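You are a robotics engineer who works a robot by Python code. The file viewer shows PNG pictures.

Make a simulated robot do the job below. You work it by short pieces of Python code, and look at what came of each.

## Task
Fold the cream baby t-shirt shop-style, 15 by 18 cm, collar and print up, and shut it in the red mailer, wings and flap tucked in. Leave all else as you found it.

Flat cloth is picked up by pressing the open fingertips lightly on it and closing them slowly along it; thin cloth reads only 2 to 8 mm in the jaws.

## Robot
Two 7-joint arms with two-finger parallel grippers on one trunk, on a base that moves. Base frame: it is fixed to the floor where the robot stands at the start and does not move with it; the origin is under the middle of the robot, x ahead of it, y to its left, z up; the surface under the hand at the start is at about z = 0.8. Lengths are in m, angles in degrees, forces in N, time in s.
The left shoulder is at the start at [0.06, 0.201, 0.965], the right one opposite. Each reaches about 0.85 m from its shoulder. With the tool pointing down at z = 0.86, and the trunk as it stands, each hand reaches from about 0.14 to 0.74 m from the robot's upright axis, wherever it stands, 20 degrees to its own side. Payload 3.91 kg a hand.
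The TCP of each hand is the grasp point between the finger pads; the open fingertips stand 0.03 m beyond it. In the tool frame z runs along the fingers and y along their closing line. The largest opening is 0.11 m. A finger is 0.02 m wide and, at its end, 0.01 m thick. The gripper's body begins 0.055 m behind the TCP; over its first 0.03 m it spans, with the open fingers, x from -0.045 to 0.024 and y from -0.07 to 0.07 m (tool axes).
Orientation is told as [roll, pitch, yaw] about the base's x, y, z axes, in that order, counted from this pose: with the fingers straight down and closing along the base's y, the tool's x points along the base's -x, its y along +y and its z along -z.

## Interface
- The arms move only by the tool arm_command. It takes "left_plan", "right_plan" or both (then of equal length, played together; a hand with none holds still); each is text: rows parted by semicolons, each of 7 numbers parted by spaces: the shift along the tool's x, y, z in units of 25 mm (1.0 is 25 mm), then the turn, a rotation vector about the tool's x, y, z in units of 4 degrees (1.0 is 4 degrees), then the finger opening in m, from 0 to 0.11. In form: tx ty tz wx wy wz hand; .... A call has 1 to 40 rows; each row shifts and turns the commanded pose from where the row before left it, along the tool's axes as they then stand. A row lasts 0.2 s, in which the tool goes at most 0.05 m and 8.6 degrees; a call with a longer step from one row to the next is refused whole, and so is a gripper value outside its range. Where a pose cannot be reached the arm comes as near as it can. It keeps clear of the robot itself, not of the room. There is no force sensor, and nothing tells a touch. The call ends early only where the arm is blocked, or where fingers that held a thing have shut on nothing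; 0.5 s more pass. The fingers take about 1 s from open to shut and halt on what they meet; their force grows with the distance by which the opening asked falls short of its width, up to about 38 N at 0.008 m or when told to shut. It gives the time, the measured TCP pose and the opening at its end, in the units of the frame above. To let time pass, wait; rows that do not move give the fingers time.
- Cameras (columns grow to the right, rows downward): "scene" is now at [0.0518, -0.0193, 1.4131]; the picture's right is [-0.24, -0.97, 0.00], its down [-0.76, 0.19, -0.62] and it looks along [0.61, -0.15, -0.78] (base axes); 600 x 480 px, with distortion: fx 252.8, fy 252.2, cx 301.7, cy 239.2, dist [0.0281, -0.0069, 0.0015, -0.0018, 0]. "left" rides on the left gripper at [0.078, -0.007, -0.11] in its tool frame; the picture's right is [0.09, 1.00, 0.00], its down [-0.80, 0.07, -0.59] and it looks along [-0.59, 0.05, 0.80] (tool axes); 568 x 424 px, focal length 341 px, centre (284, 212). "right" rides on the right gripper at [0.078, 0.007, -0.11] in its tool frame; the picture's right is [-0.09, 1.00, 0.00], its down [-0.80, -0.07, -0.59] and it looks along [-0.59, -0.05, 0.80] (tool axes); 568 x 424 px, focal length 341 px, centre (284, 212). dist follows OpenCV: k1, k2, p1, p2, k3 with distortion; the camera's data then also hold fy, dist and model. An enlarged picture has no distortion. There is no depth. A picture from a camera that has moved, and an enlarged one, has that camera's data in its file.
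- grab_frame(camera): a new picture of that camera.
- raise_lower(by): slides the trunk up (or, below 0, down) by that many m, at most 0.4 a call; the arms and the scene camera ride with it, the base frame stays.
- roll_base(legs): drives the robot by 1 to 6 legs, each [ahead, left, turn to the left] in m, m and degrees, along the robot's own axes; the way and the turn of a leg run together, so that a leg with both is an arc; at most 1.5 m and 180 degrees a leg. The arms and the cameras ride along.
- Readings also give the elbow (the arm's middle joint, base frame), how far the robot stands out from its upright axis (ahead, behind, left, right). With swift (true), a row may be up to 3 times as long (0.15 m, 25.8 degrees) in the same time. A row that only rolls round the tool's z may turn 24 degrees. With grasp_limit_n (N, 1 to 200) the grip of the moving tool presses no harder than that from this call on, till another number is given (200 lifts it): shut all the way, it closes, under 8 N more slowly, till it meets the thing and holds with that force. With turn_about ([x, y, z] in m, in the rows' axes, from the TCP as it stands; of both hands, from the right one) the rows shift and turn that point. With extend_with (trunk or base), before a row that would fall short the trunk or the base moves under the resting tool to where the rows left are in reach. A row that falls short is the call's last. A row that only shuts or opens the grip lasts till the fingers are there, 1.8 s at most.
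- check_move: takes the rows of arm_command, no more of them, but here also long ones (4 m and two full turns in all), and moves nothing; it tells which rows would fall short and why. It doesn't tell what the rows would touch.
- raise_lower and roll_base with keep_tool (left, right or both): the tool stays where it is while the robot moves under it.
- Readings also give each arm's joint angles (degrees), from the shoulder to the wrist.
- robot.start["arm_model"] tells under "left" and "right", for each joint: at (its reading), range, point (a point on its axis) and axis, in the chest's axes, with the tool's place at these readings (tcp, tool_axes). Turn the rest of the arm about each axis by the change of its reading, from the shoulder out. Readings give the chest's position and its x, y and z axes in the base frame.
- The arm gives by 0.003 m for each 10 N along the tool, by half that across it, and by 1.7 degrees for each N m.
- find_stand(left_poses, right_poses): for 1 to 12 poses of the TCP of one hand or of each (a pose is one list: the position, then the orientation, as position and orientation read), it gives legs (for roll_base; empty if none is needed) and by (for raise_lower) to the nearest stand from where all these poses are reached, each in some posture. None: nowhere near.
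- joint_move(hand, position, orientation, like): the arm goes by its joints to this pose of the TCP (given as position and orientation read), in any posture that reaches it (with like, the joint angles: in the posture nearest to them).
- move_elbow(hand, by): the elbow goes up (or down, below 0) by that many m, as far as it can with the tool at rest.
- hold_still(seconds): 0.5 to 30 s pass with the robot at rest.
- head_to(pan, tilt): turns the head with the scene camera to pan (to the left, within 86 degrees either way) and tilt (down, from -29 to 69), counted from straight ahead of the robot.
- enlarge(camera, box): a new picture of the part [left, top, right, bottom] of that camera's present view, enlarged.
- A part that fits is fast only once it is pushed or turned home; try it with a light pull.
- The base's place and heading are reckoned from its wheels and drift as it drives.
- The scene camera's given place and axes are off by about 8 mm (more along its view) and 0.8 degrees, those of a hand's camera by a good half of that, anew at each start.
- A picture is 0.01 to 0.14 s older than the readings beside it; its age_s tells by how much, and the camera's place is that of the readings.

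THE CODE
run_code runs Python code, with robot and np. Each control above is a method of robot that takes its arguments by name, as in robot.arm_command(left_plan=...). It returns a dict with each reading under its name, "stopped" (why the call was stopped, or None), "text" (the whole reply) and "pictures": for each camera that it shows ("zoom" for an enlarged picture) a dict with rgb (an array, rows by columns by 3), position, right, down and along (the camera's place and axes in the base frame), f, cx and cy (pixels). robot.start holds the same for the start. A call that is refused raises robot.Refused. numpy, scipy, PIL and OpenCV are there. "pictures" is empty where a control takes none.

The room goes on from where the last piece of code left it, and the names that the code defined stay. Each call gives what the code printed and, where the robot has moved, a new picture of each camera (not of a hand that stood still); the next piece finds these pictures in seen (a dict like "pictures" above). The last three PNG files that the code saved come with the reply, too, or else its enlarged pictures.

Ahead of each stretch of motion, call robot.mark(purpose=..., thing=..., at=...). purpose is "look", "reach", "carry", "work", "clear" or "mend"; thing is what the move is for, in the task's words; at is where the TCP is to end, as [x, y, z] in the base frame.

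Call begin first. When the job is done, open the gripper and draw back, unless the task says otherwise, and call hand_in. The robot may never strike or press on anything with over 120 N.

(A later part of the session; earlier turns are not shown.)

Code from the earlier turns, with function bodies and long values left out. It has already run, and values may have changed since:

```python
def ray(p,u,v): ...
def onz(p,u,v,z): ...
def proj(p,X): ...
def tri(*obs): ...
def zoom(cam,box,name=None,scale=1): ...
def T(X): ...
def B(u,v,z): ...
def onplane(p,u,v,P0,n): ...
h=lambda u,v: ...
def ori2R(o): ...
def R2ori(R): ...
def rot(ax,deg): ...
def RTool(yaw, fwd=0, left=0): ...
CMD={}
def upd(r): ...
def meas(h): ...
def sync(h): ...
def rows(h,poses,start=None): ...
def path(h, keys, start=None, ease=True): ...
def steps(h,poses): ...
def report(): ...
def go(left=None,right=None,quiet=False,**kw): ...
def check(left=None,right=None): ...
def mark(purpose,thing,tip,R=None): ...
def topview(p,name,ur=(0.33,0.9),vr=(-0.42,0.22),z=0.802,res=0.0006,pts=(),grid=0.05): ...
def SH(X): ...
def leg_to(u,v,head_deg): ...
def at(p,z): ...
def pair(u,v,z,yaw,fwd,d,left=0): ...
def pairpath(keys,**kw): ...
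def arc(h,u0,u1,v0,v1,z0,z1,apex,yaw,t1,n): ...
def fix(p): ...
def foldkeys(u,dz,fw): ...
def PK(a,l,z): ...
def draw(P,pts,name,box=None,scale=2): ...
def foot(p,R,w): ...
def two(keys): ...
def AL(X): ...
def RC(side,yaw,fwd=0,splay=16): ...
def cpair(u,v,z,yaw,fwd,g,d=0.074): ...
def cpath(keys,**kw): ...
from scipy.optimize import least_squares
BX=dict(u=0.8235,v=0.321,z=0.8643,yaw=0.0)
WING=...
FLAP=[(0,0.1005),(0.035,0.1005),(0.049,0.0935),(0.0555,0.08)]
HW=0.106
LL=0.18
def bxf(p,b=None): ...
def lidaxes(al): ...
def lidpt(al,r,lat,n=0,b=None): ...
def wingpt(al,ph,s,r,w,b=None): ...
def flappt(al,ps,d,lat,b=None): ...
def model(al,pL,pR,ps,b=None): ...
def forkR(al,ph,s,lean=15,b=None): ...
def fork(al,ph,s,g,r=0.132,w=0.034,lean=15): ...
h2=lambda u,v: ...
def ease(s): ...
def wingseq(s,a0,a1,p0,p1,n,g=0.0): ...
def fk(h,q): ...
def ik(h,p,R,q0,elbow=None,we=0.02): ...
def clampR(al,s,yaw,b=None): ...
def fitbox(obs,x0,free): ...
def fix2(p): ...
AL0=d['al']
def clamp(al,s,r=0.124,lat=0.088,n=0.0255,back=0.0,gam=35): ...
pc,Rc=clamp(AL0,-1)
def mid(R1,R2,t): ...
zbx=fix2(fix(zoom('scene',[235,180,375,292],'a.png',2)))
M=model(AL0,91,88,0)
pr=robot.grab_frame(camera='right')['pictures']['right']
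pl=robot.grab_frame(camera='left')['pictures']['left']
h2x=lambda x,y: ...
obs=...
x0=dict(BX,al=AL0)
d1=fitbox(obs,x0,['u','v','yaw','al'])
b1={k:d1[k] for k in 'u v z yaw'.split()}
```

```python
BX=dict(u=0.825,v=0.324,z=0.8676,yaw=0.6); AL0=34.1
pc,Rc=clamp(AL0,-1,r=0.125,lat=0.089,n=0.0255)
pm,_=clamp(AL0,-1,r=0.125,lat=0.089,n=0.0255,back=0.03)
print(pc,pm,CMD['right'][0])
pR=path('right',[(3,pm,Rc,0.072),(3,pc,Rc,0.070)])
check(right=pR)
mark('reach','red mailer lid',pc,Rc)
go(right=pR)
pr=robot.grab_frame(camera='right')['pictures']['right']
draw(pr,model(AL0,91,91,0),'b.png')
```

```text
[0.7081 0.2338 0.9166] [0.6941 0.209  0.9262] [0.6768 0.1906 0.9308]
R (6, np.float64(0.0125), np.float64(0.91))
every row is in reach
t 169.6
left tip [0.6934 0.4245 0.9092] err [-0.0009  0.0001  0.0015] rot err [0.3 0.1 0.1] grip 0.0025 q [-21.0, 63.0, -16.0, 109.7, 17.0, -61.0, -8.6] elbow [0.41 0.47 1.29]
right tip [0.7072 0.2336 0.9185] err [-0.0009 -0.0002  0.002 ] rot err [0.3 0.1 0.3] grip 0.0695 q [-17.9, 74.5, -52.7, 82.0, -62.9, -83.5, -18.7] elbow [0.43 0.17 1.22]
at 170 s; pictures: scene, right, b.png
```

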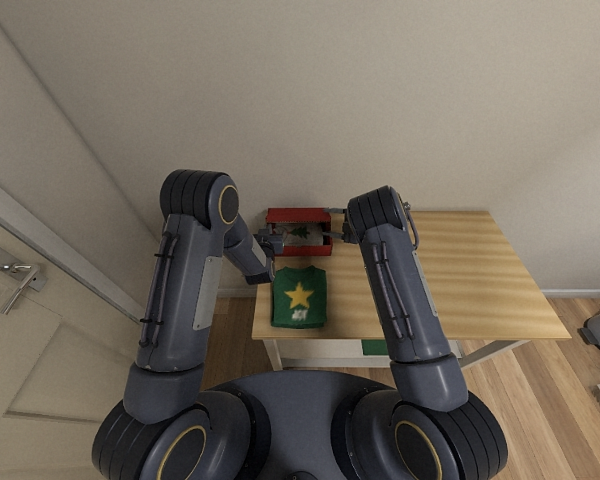

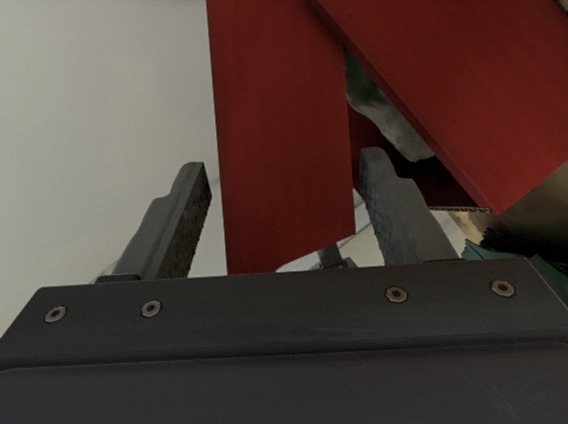

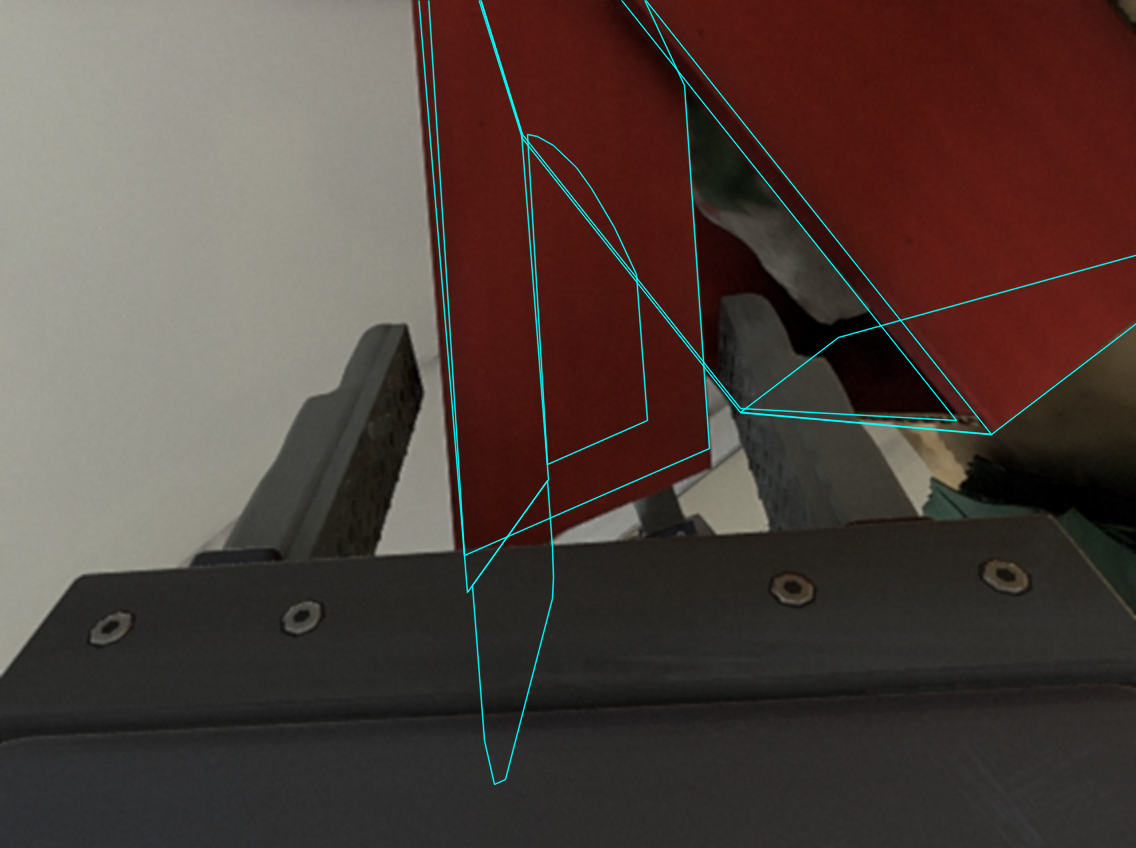

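```python
mark('work','red mailer lid',pc,Rc)
go(right=[(pc,Rc,0.0)],grasp_limit_n=9)
pr=robot.grab_frame(camera='right')['pictures']['right']
draw(pr,model(AL0,91,91,0),'b.png')
print(zbx.keys())
zb=fix2(fix(zoom('scene',[250,185,375,285])))
draw(zb,model(AL0,91,91,0),'a.png')
```

```text
t 171.5
left tip [0.6935 0.4243 0.9092] err [-0.0008 -0.0001  0.0015] rot err [0.3 0.1 0.1] grip 0.0025 q [-21.1, 63.0, -16.0, 109.6, 17.1, -61.0, -8.7] elbow [0.41 0.47 1.29]
right tip [0.7075 0.2335 0.9181] err [-0.0007 -0.0003  0.0016] rot err [0.3 0.1 0.2] grip 0.055 q [-17.8, 74.5, -52.6, 82.0, -62.9, -83.4, -18.8] elbow [0.43 0.18 1.22]
dict_keys(['position', 'right', 'down', 'along', 'f', 'cx', 'cy', 'age_s', 'rgb'])
at 172 s; pictures: scene, right, b.png, a.png
```

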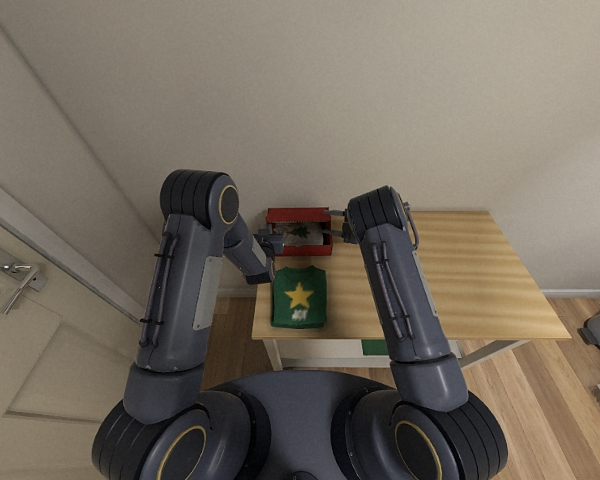

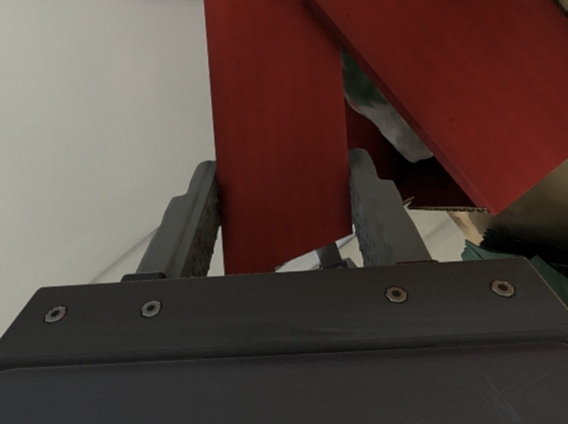

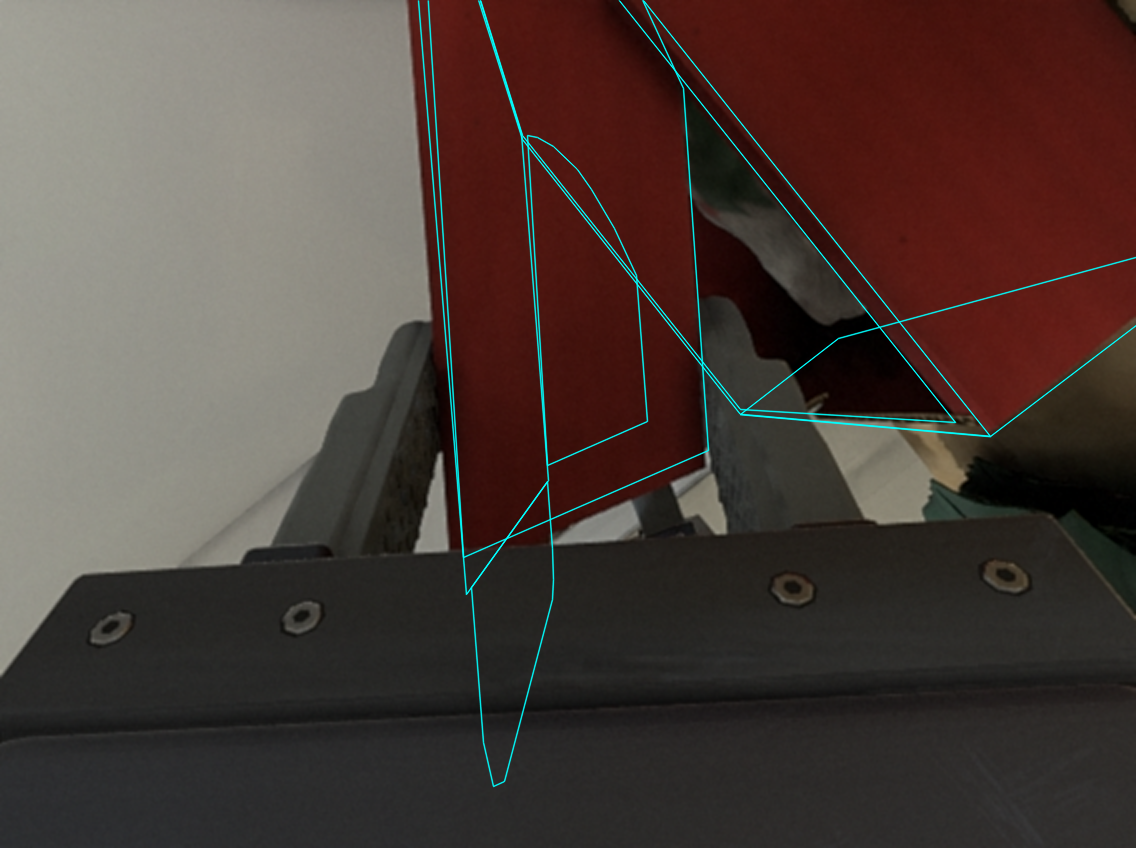

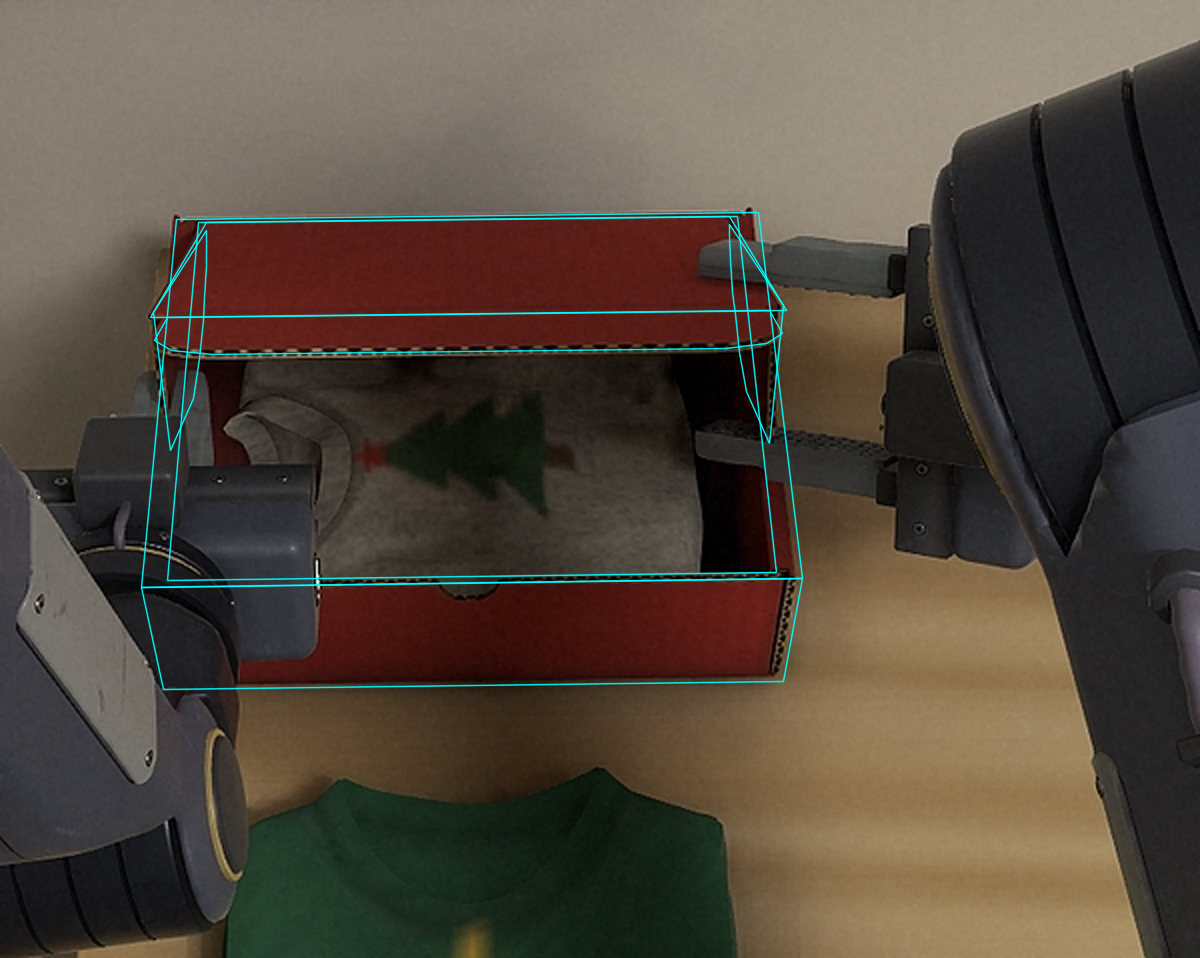

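```python
AL0=34.3
p0,R0,g0=CMD['left']; print(p0,R0.round(3),g0)
def RB(beta,yaw=None):
    b=np.radians(beta); z=np.array([np.cos(b),0,-np.sin(b)]); x=np.array([-np.sin(b),0,-np.cos(b)])
    return rot([0,0,1],BX['yaw'] if yaw is None else yaw)@np.stack([x,np.cross(z,x),z],1)
def pushpt(al,ps,d,lat,beta,gap=0.0):
    R=RB(beta); th=np.radians(ps-al); m=rot([0,0,1],BX['yaw'])@np.array([-np.sin(th),0,np.cos(th)])
    return flappt(al,ps,d,lat)+m*(0.0015+0.009*abs(m@R[:,0])+gap),R
LAT=0.025
k=[(1,p0,R0,0.016),(3,p0-0.048*R0[:,2],R0,0.016),(3,(0.606,0.402,0.975),RB(31),0.008),(2,(0.612,0.372,1.016),RB(41),0.0),(2,(0.640,0.352,1.018),RB(47),0.0)]
arc=[]
for ps,n in [(0,2),(22,2),(44,2),(66,2),(88,2),(110,3)]:
    be=48-8*ps/110; p,R=pushpt(AL0,ps,0.041,LAT,be); arc.append((n,p,R,0.0)); print(ps,p)
pL=[(p0,R0,0.016)]+path('left',k[1:]+arc,start=(p0,R0,0.016))
for i,(p,R,g) in enumerate(pL): print(i,p.round(3),round(float(np.degrees(np.arcsin(-R[2,2]))),1),round(g,3))
check(left=pL)
```

```text
[0.6943 0.4244 0.9077] [[-0.309 -0.01   0.951]
 [-0.017  1.     0.005]
 [-0.951 -0.015 -0.309]] 0.0
0 [0.648  0.3471 1.0006]
22 [0.6379 0.347  0.9865]
44 [0.6345 0.347  0.9688]
66 [0.6391 0.3471 0.9508]
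88 [0.6499 0.3472 0.9374]
110 [0.6607 0.3473 0.9306]
0 [0.694 0.424 0.908] 18.0 0.016
1 [0.686 0.424 0.91 ] 18.0 0.016
2 [0.667 0.424 0.915] 18.0 0.016
3 [0.649 0.424 0.922] 18.0 0.016
4 [0.631 0.421 0.935] 20.3 0.013
5 [0.614 0.412 0.955] 25.6 0.011
6 [0.606 0.402 0.975] 31.0 0.008
7 [0.608 0.387 1.   ] 36.2 0.004
8 [0.612 0.372 1.016] 41.0 0.0
9 [0.626 0.36  1.017] 44.7 0.0
10 [0.64  0.352 1.018] 47.0 0.0
11 [0.646 0.349 1.011] 47.7 0.0
12 [0.648 0.347 1.001] 48.0 0.0
13 [0.644 0.347 0.994] 47.4 0.0
14 [0.638 0.347 0.987] 46.4 0.0
15 [0.636 0.347 0.978] 45.6 0.0
16 [0.635 0.347 0.969] 44.8 0.0
17 [0.636 0.347 0.959] 44.0 0.0
18 [0.639 0.347 0.951] 43.2 0.0
19 [0.644 0.347 0.943] 42.4 0.0
20 [0.65  0.347 0.937] 41.6 0.0
21 [0.655 0.347 0.934] 40.9 0.0
22 [0.659 0.347 0.932] 40.3 0.0
23 [0.661 0.347 0.931] 40.0 0.0
L (24, np.float64(0.0309), np.float64(5.45))
every row is in reach
at 172 s; pictures: scene
```

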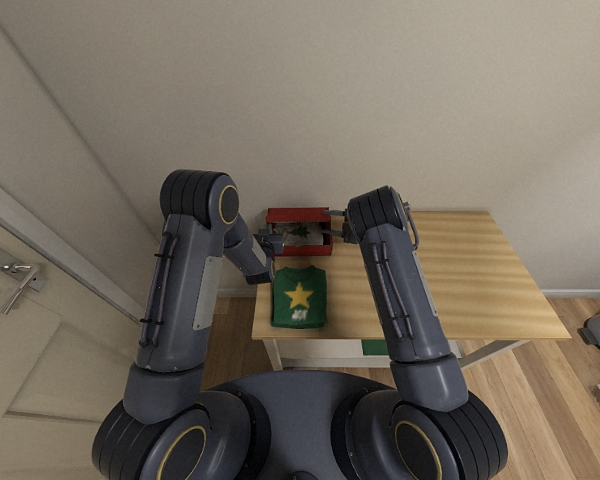

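```python
pL=[(p0,R0,0.016)]+path('left',k[1:],start=(p0,R0,0.016))
pL=[(p,R,0.016 if i<5 else 0.0) for i,(p,R,g) in enumerate(pL)]
mark('reach','mailer flap',pL[-1][0],pL[-1][1])
go(left=pL)
pr=robot.grab_frame(camera='right')['pictures']['right']
pl=robot.grab_frame(camera='left')['pictures']['left']
draw(pr,model(AL0,91,91,0),'b.png');draw(pl,model(AL0,91,91,0),'c.png')
zb=fix2(fix(zoom('scene',[250,185,375,285])))
draw(zb,model(AL0,91,91,0),'a.png')
```

```text
t 174.6
left tip [0.6391 0.3524 1.0197] err [-0.0009  0.0004  0.0017] rot err [-0.1  0.1  0.2] grip 0.0 q [-44.8, 39.0, -22.7, 104.6, 107.1, -22.0, -90.6] elbow [0.28 0.47 1.4 ]
right tip [0.7074 0.2334 0.9182] err [-0.0007 -0.0004  0.0016] rot err [0.2 0.3 0.1] grip 0.055 q [-17.8, 74.5, -52.7, 82.0, -63.0, -83.4, -18.6] elbow [0.43 0.18 1.22]
at 175 s; pictures: scene, left, b.png, c.png, a.png
```

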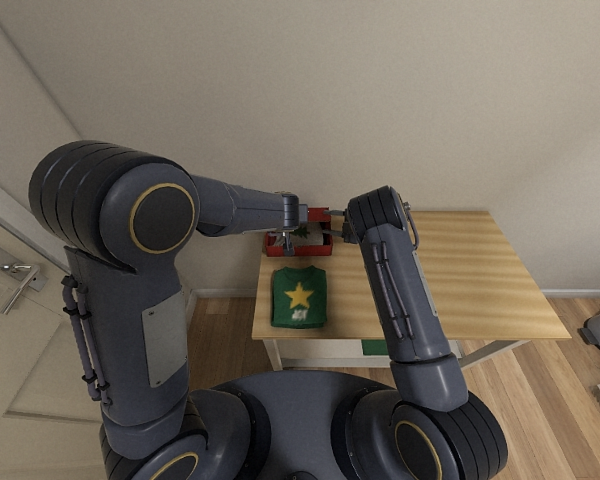

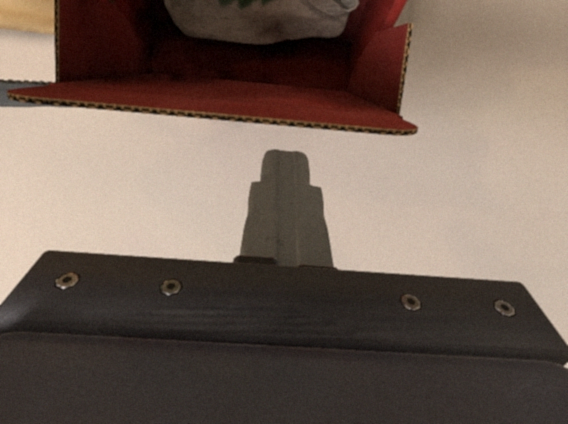

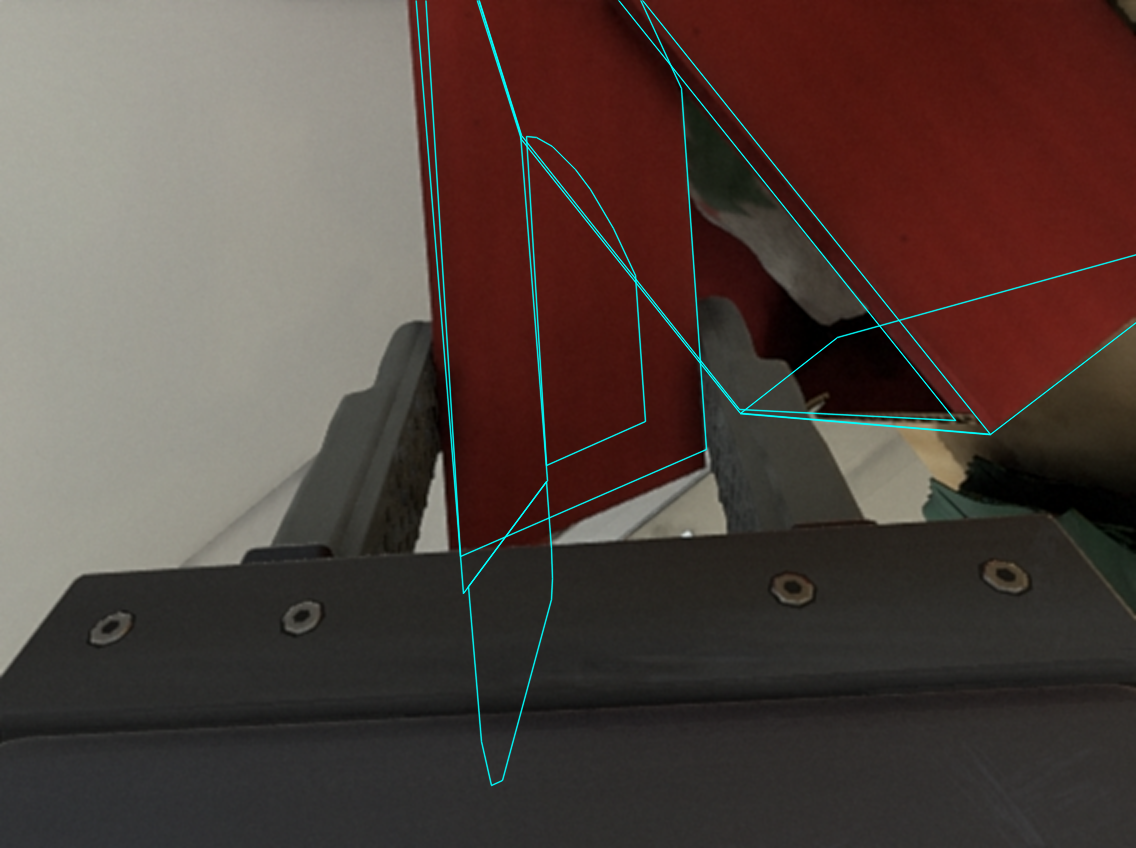

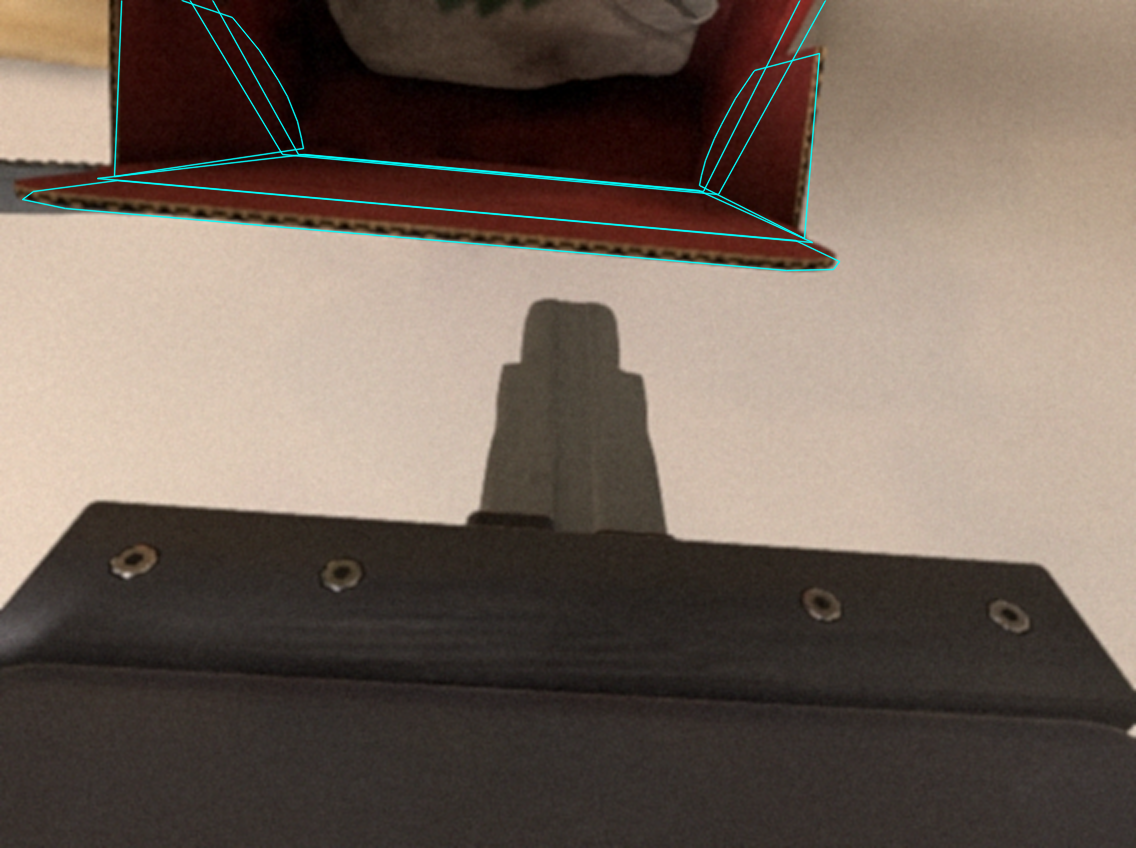

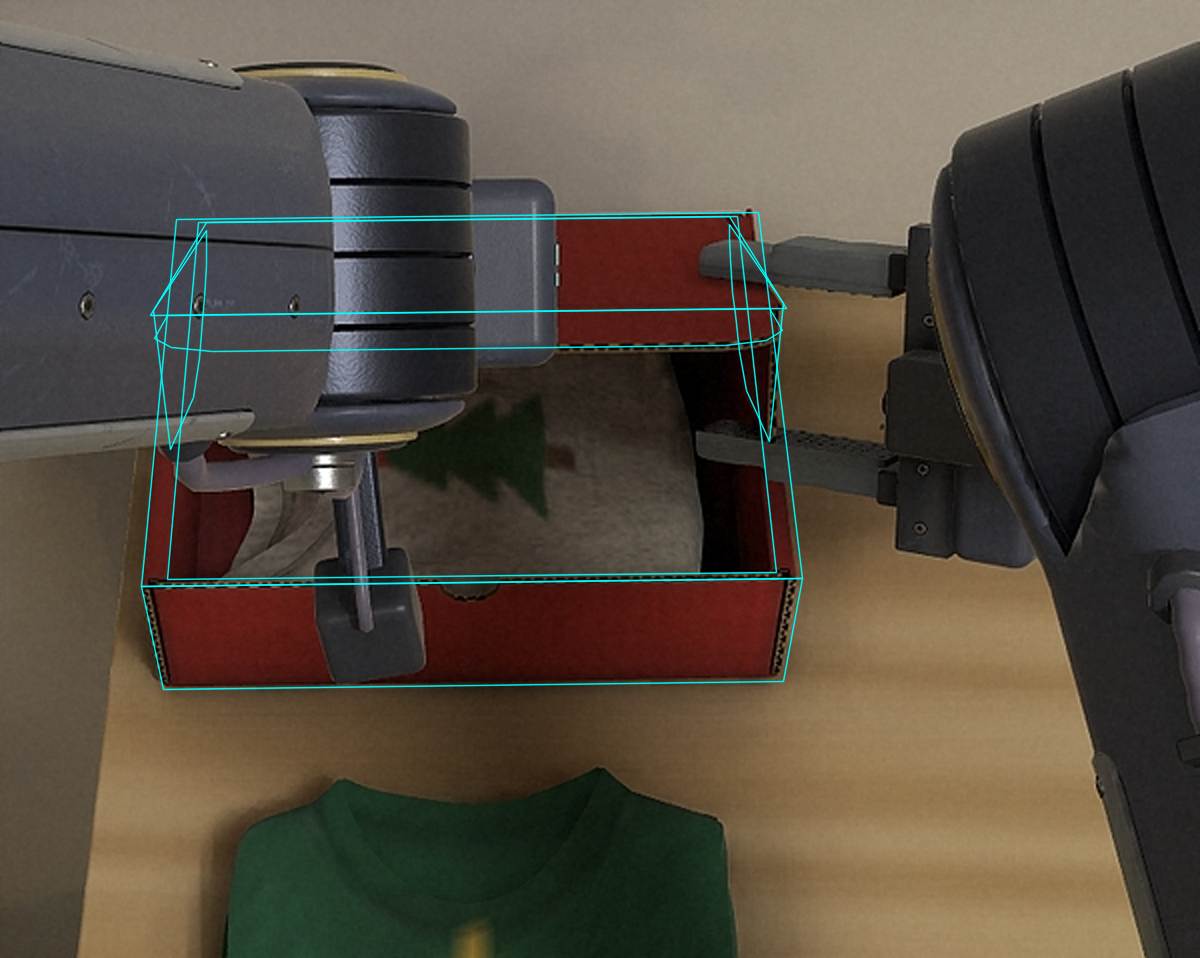

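```python
pL=path('left',arc)
check(left=pL)
mark('work','mailer flap',pL[-1][0],pL[-1][1])
go(left=pL)
def looks(al,ps,pL_=91,pR_=91):
    global pr,pl,zb
    pr=robot.grab_frame(camera='right')['pictures']['right']
    pl=robot.grab_frame(camera='left')['pictures']['left']
    zb=fix2(fix(zoom('scene',[250,185,375,285])))
    M=model(al,pL_,pR_,ps)
    draw(zb,M,'a.png');draw(pr,M,'b.png');draw(pl,M,'c.png')
looks(AL0,110)
```

```text
L (13, np.float64(0.0115), np.float64(1.0))
every row is in reach
t 177.6
left tip [0.6584 0.3472 0.9361] err [-0.0023 -0.0001  0.0055] rot err [ 0.  -0.5  0.1] grip 0.0 q [-41.7, 54.0, -23.4, 106.4, 52.5, -25.3, -31.3] elbow [0.33 0.41 1.35]
right tip [0.7083 0.2328 0.9178] err [ 0.0001 -0.0009  0.0012] rot err [ 0.  -0.6 -0.1] grip 0.0551 q [-17.8, 74.6, -52.6, 82.0, -62.3, -83.2, -19.6] elbow [0.43 0.18 1.22]
at 178 s; pictures: scene, left, a.png, b.png, c.png
```

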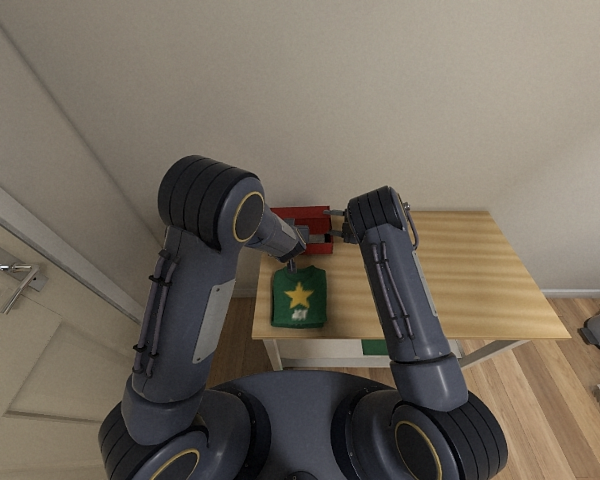

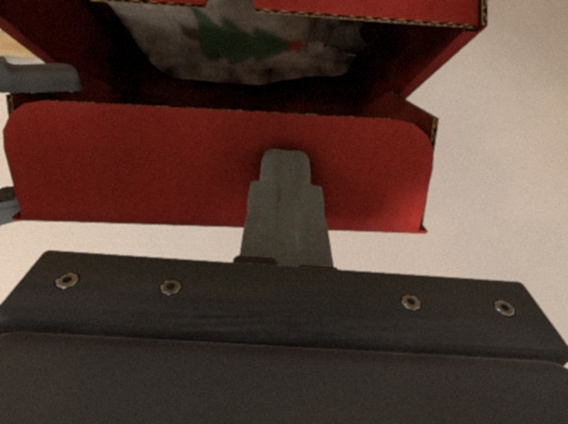

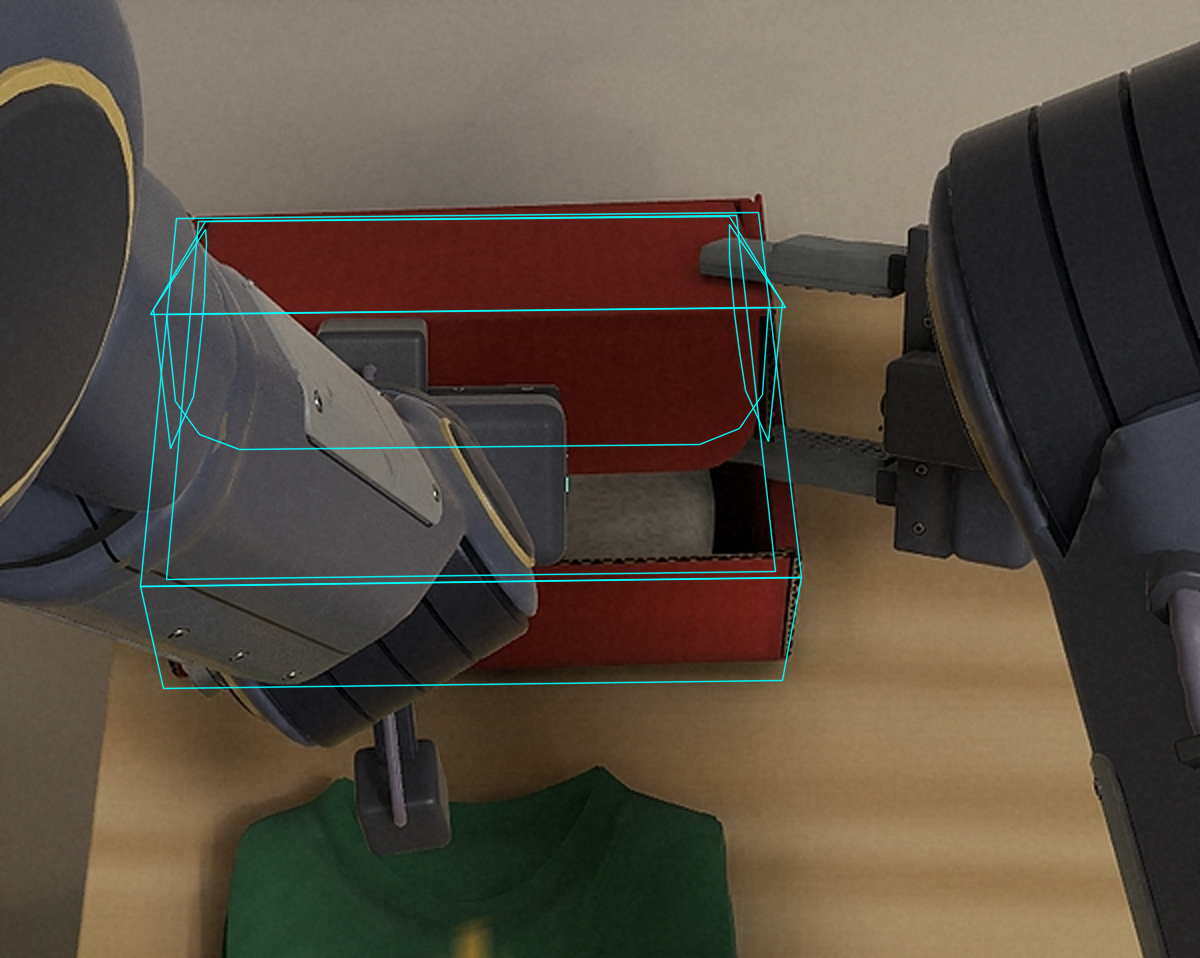

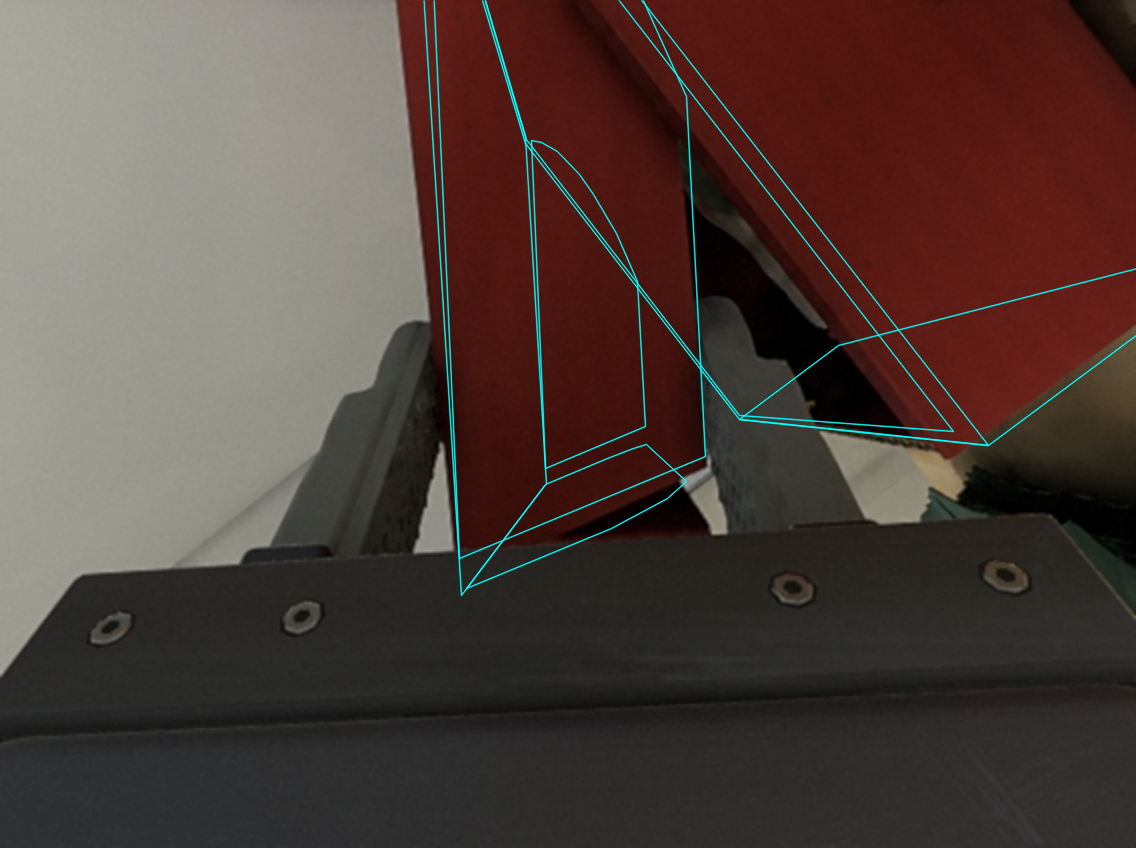

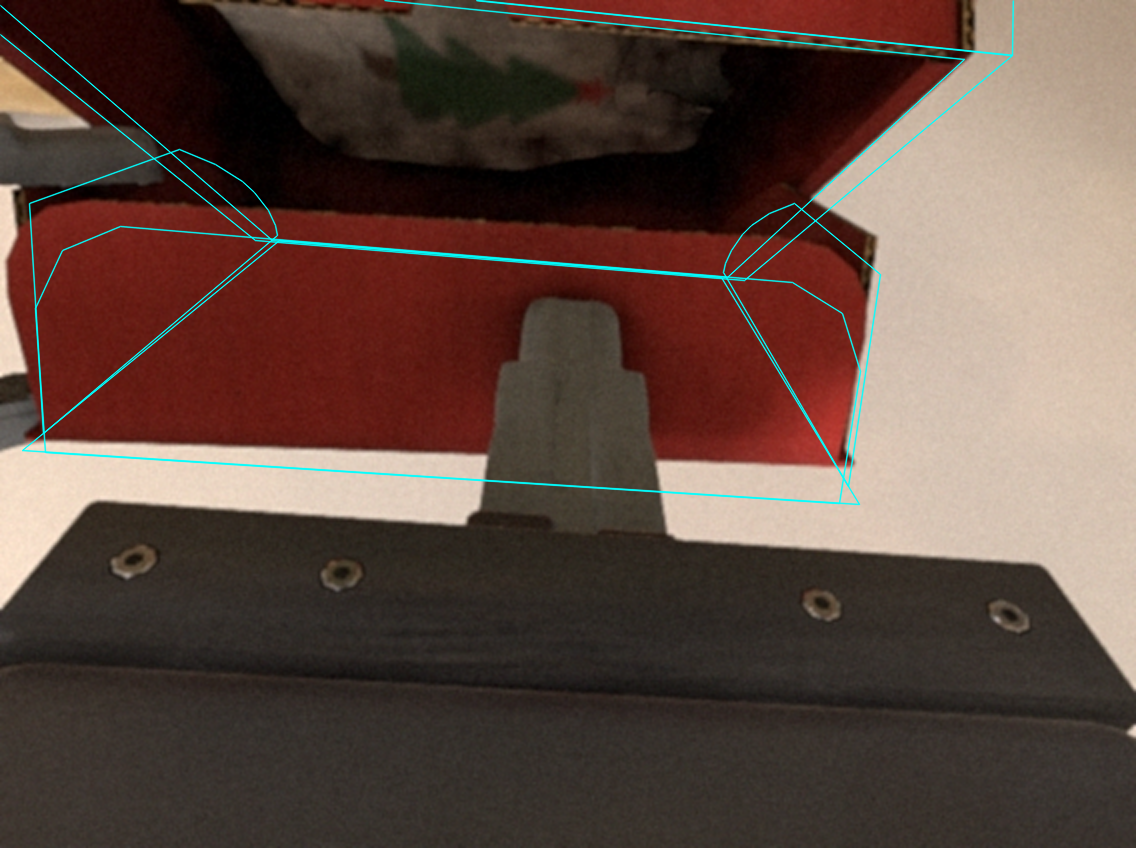

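```python
z1=zoom('left',[360,70,520,250],'a.png',2)
z2=zoom('left',[0,50,160,230],'b.png',2)
z3=zoom('right',[220,130,460,310],'c.png',2)
print(z1['rgb'].shape,z2['rgb'].shape,z3['rgb'].shape)
```

```text
(424, 568, 3) (424, 568, 3) (424, 568, 3)
at 178 s; pictures: a.png, b.png, c.png
```

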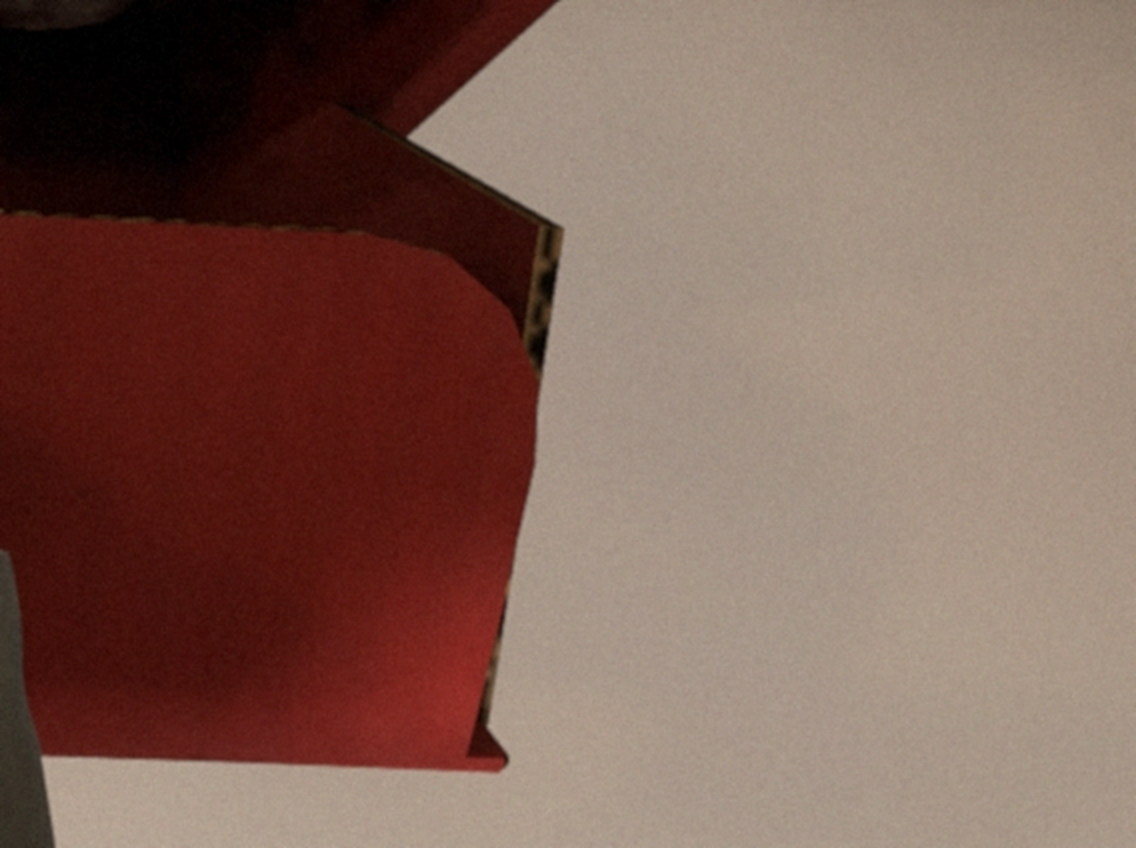

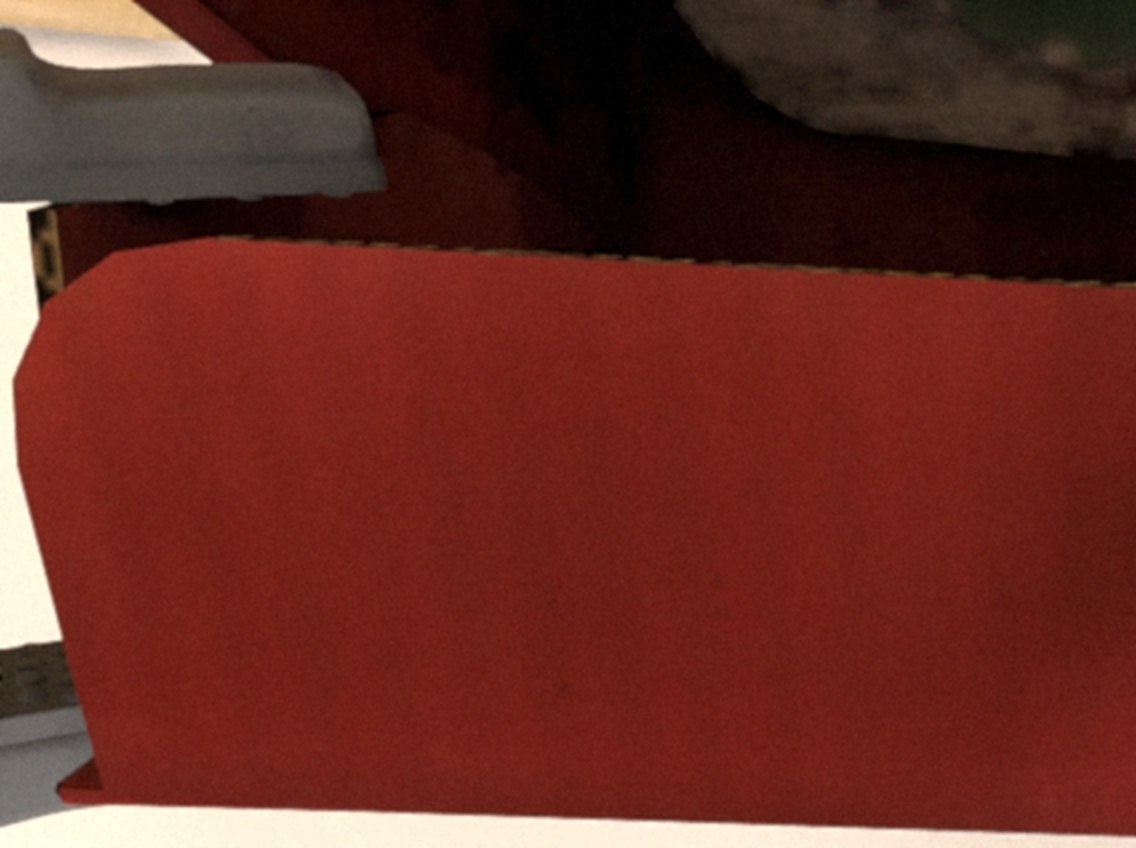

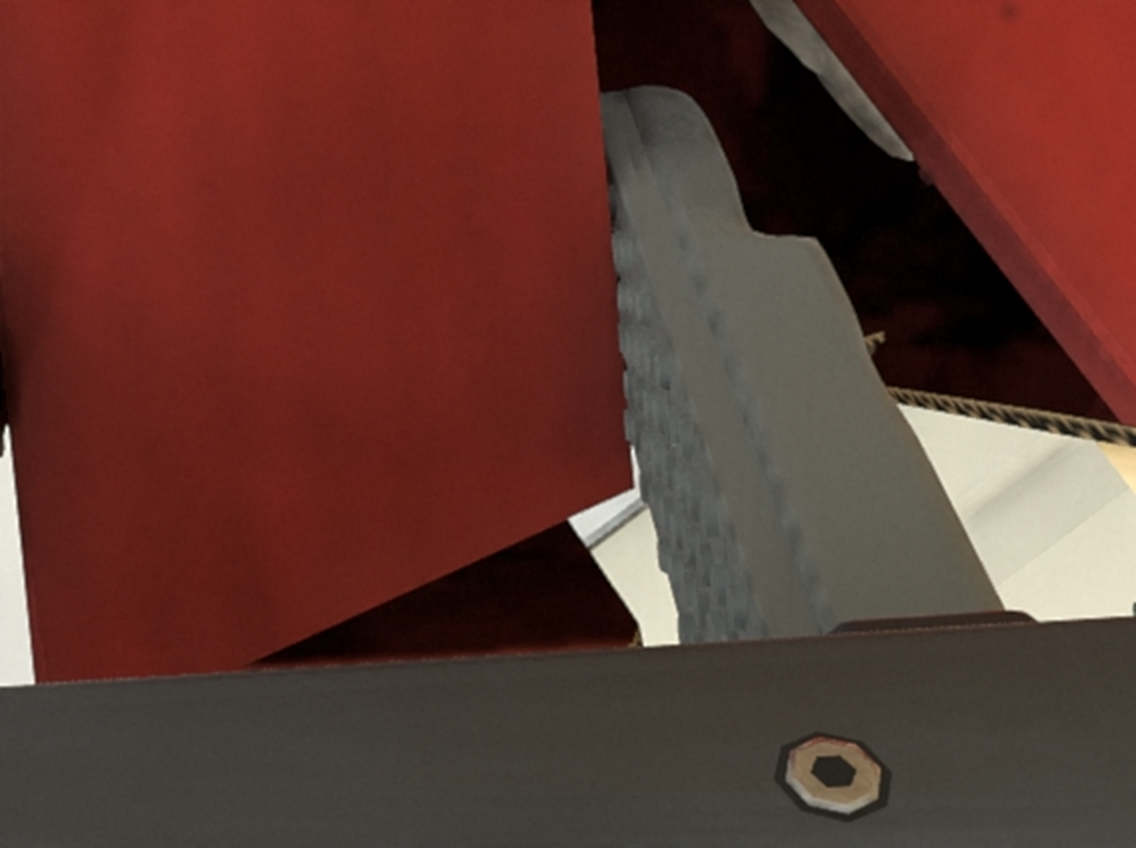

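```python
def bxf(p,b=None):
    b=b or BX
    return np.array([b['u'],b['v'],b['z']])+rot([0,0,1],b['yaw'])@rot([1,0,0],b.get('roll',0))@rot([0,1,0],b.get('pitch',0))@np.array(p,float)
def fit6(obs,x0,free):
    def res(x):
        d=dict(x0); d.update(zip(free,x)); out=[]
        for P,f,uv in obs:
            X=B(*f(d,d)); dist=np.linalg.norm(X-P['position']); out+=list((proj(P,X)-np.array(uv))*dist/P['f']*1000)
        return out
    s=least_squares(res,[x0[k] for k in free],x_scale=[0.01 if k in('u','v','z','R','fl','fw') else 5 for k in free]); d=dict(x0); d.update(zip(free,s.x)); print({k:round(float(v),4) for k,v in d.items()},np.round(s.fun,1)); return d
def fv(i,s):
    a=np.radians(22.5*i)
    return lambda d,b: flappt(d['al'],d['ps'],d['fl']-d['R']+d['R']*np.sin(a),s*(d['fw']-d['R']+d['R']*np.cos(a)),b)
obs=[(z1,lambda d,b:lidpt(d['al'],LL,HW,0,b),h2x(503,764)),(z2,lambda d,b:lidpt(d['al'],LL,-HW,0,b),h2x(62,792)),
 (z1,lambda d,b:wingpt(d['al'],d['pL'],1,0.153,0.0535,b),h2x(550,226)),(z2,lambda d,b:wingpt(d['al'],d['pR'],-1,0.153,0.0535,b),h2x(42,207)),
 (z3,lambda d,b:wingpt(d['al'],d['pR'],-1,0.153,0.0535,b),h2x(632,488)),
 (z1,lambda d,b:wingpt(d['al'],d['pL'],1,0.078,0.0535,b),h2x(335,102))]
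for i,xy in enumerate([(535,465),(540,380),(510,305),(445,253),(365,233)]): obs.append((z1,fv(i,1),h2x(*xy)))
for i,xy in enumerate([(18,465),(14,378),(42,303),(112,252),(205,237)]): obs.append((z2,fv(i,-1),h2x(*xy)))
obs+=[(z3,fv(4,-1),h2x(637,630)),
 (zb,lambda d,b:bxf((0.002,-0.118,-0.003),b),h2x(762,198)),(zb,lambda d,b:bxf((-0.185,-0.118,-0.003),b),h2x(799,552)),(zb,lambda d,b:bxf((-0.185,-0.117,-0.0676),b),h2x(792,657)),
 (pr,lambda d,b:bxf((-0.185,-0.118,-0.003),b),h2x(950,460)),(pl,lambda d,b:bxf((-0.185,0.118,-0.003),b),h2x(974,55))]
x0=dict(BX,al=AL0,ps=100,roll=0,pitch=0,R=0.024,fl=0.0555,fw=0.1005,pL=90,pR=90)
d=fit6(obs,x0,['u','v','z','yaw','roll','pitch','al','ps','R','fl','pL','pR'])
M=model(d['al'],d['pL'],d['pR'],d['ps'],d)
draw(zb,M,'a.png');draw(pr,M,'b.png');draw(pl,M,'c.png')
for c in [(0,0.117,-0.0676),(0,-0.117,-0.0676),(-0.185,0.117,-0.0676),(-0.185,-0.117,-0.0676)]: print(bxf(c,d))
print(lidpt(d['al'],LL,0.025,0,d),flappt(d['al'],d['ps'],0.0555,0.025,d),meas('left'))
```

```text
{'u': 0.8304, 'v': 0.3192, 'z': 0.8686, 'yaw': 0.0045, 'al': 29.9888, 'ps': 94.5097, 'roll': -2.3187, 'pitch': 1.4066, 'R': 0.0223, 'fl': 0.0571, 'fw': 0.1005, 'pL': 89.1381, 'pR': 87.7207} [ 2.  -0.6 -1.   1.2 -0.1  0.  -0.5  1.9  0.9 -5.6  0.   1.6  1.  -0.6
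  0.8 -0.2  0.7 -0.   1.2 -0.1  1.1 -0.3 -0.1  1.2 -0.3  0.9  0.3  0.6
  0.2  0.6  0.3  0.6  2.5 -2.3  3.1  0.7  4.   1.2  2.1  2.8 -0.1 -1.6
  1.5  1.8]
[0.8287 0.4333 0.7963]
[0.8288 0.1995 0.8058]
[0.6438 0.4335 0.8009]
[0.6438 0.1997 0.8103]
[0.6768 0.3479 0.9613] [0.6517 0.3459 0.9118] (array([0.6584, 0.3472, 0.9361]), array([[-0.636 , -0.0122,  0.7716],
       [-0.0078,  0.9999,  0.0094],
       [-0.7716,  0.    , -0.6361]]))
at 178 s; pictures: a.png, b.png, c.png
```

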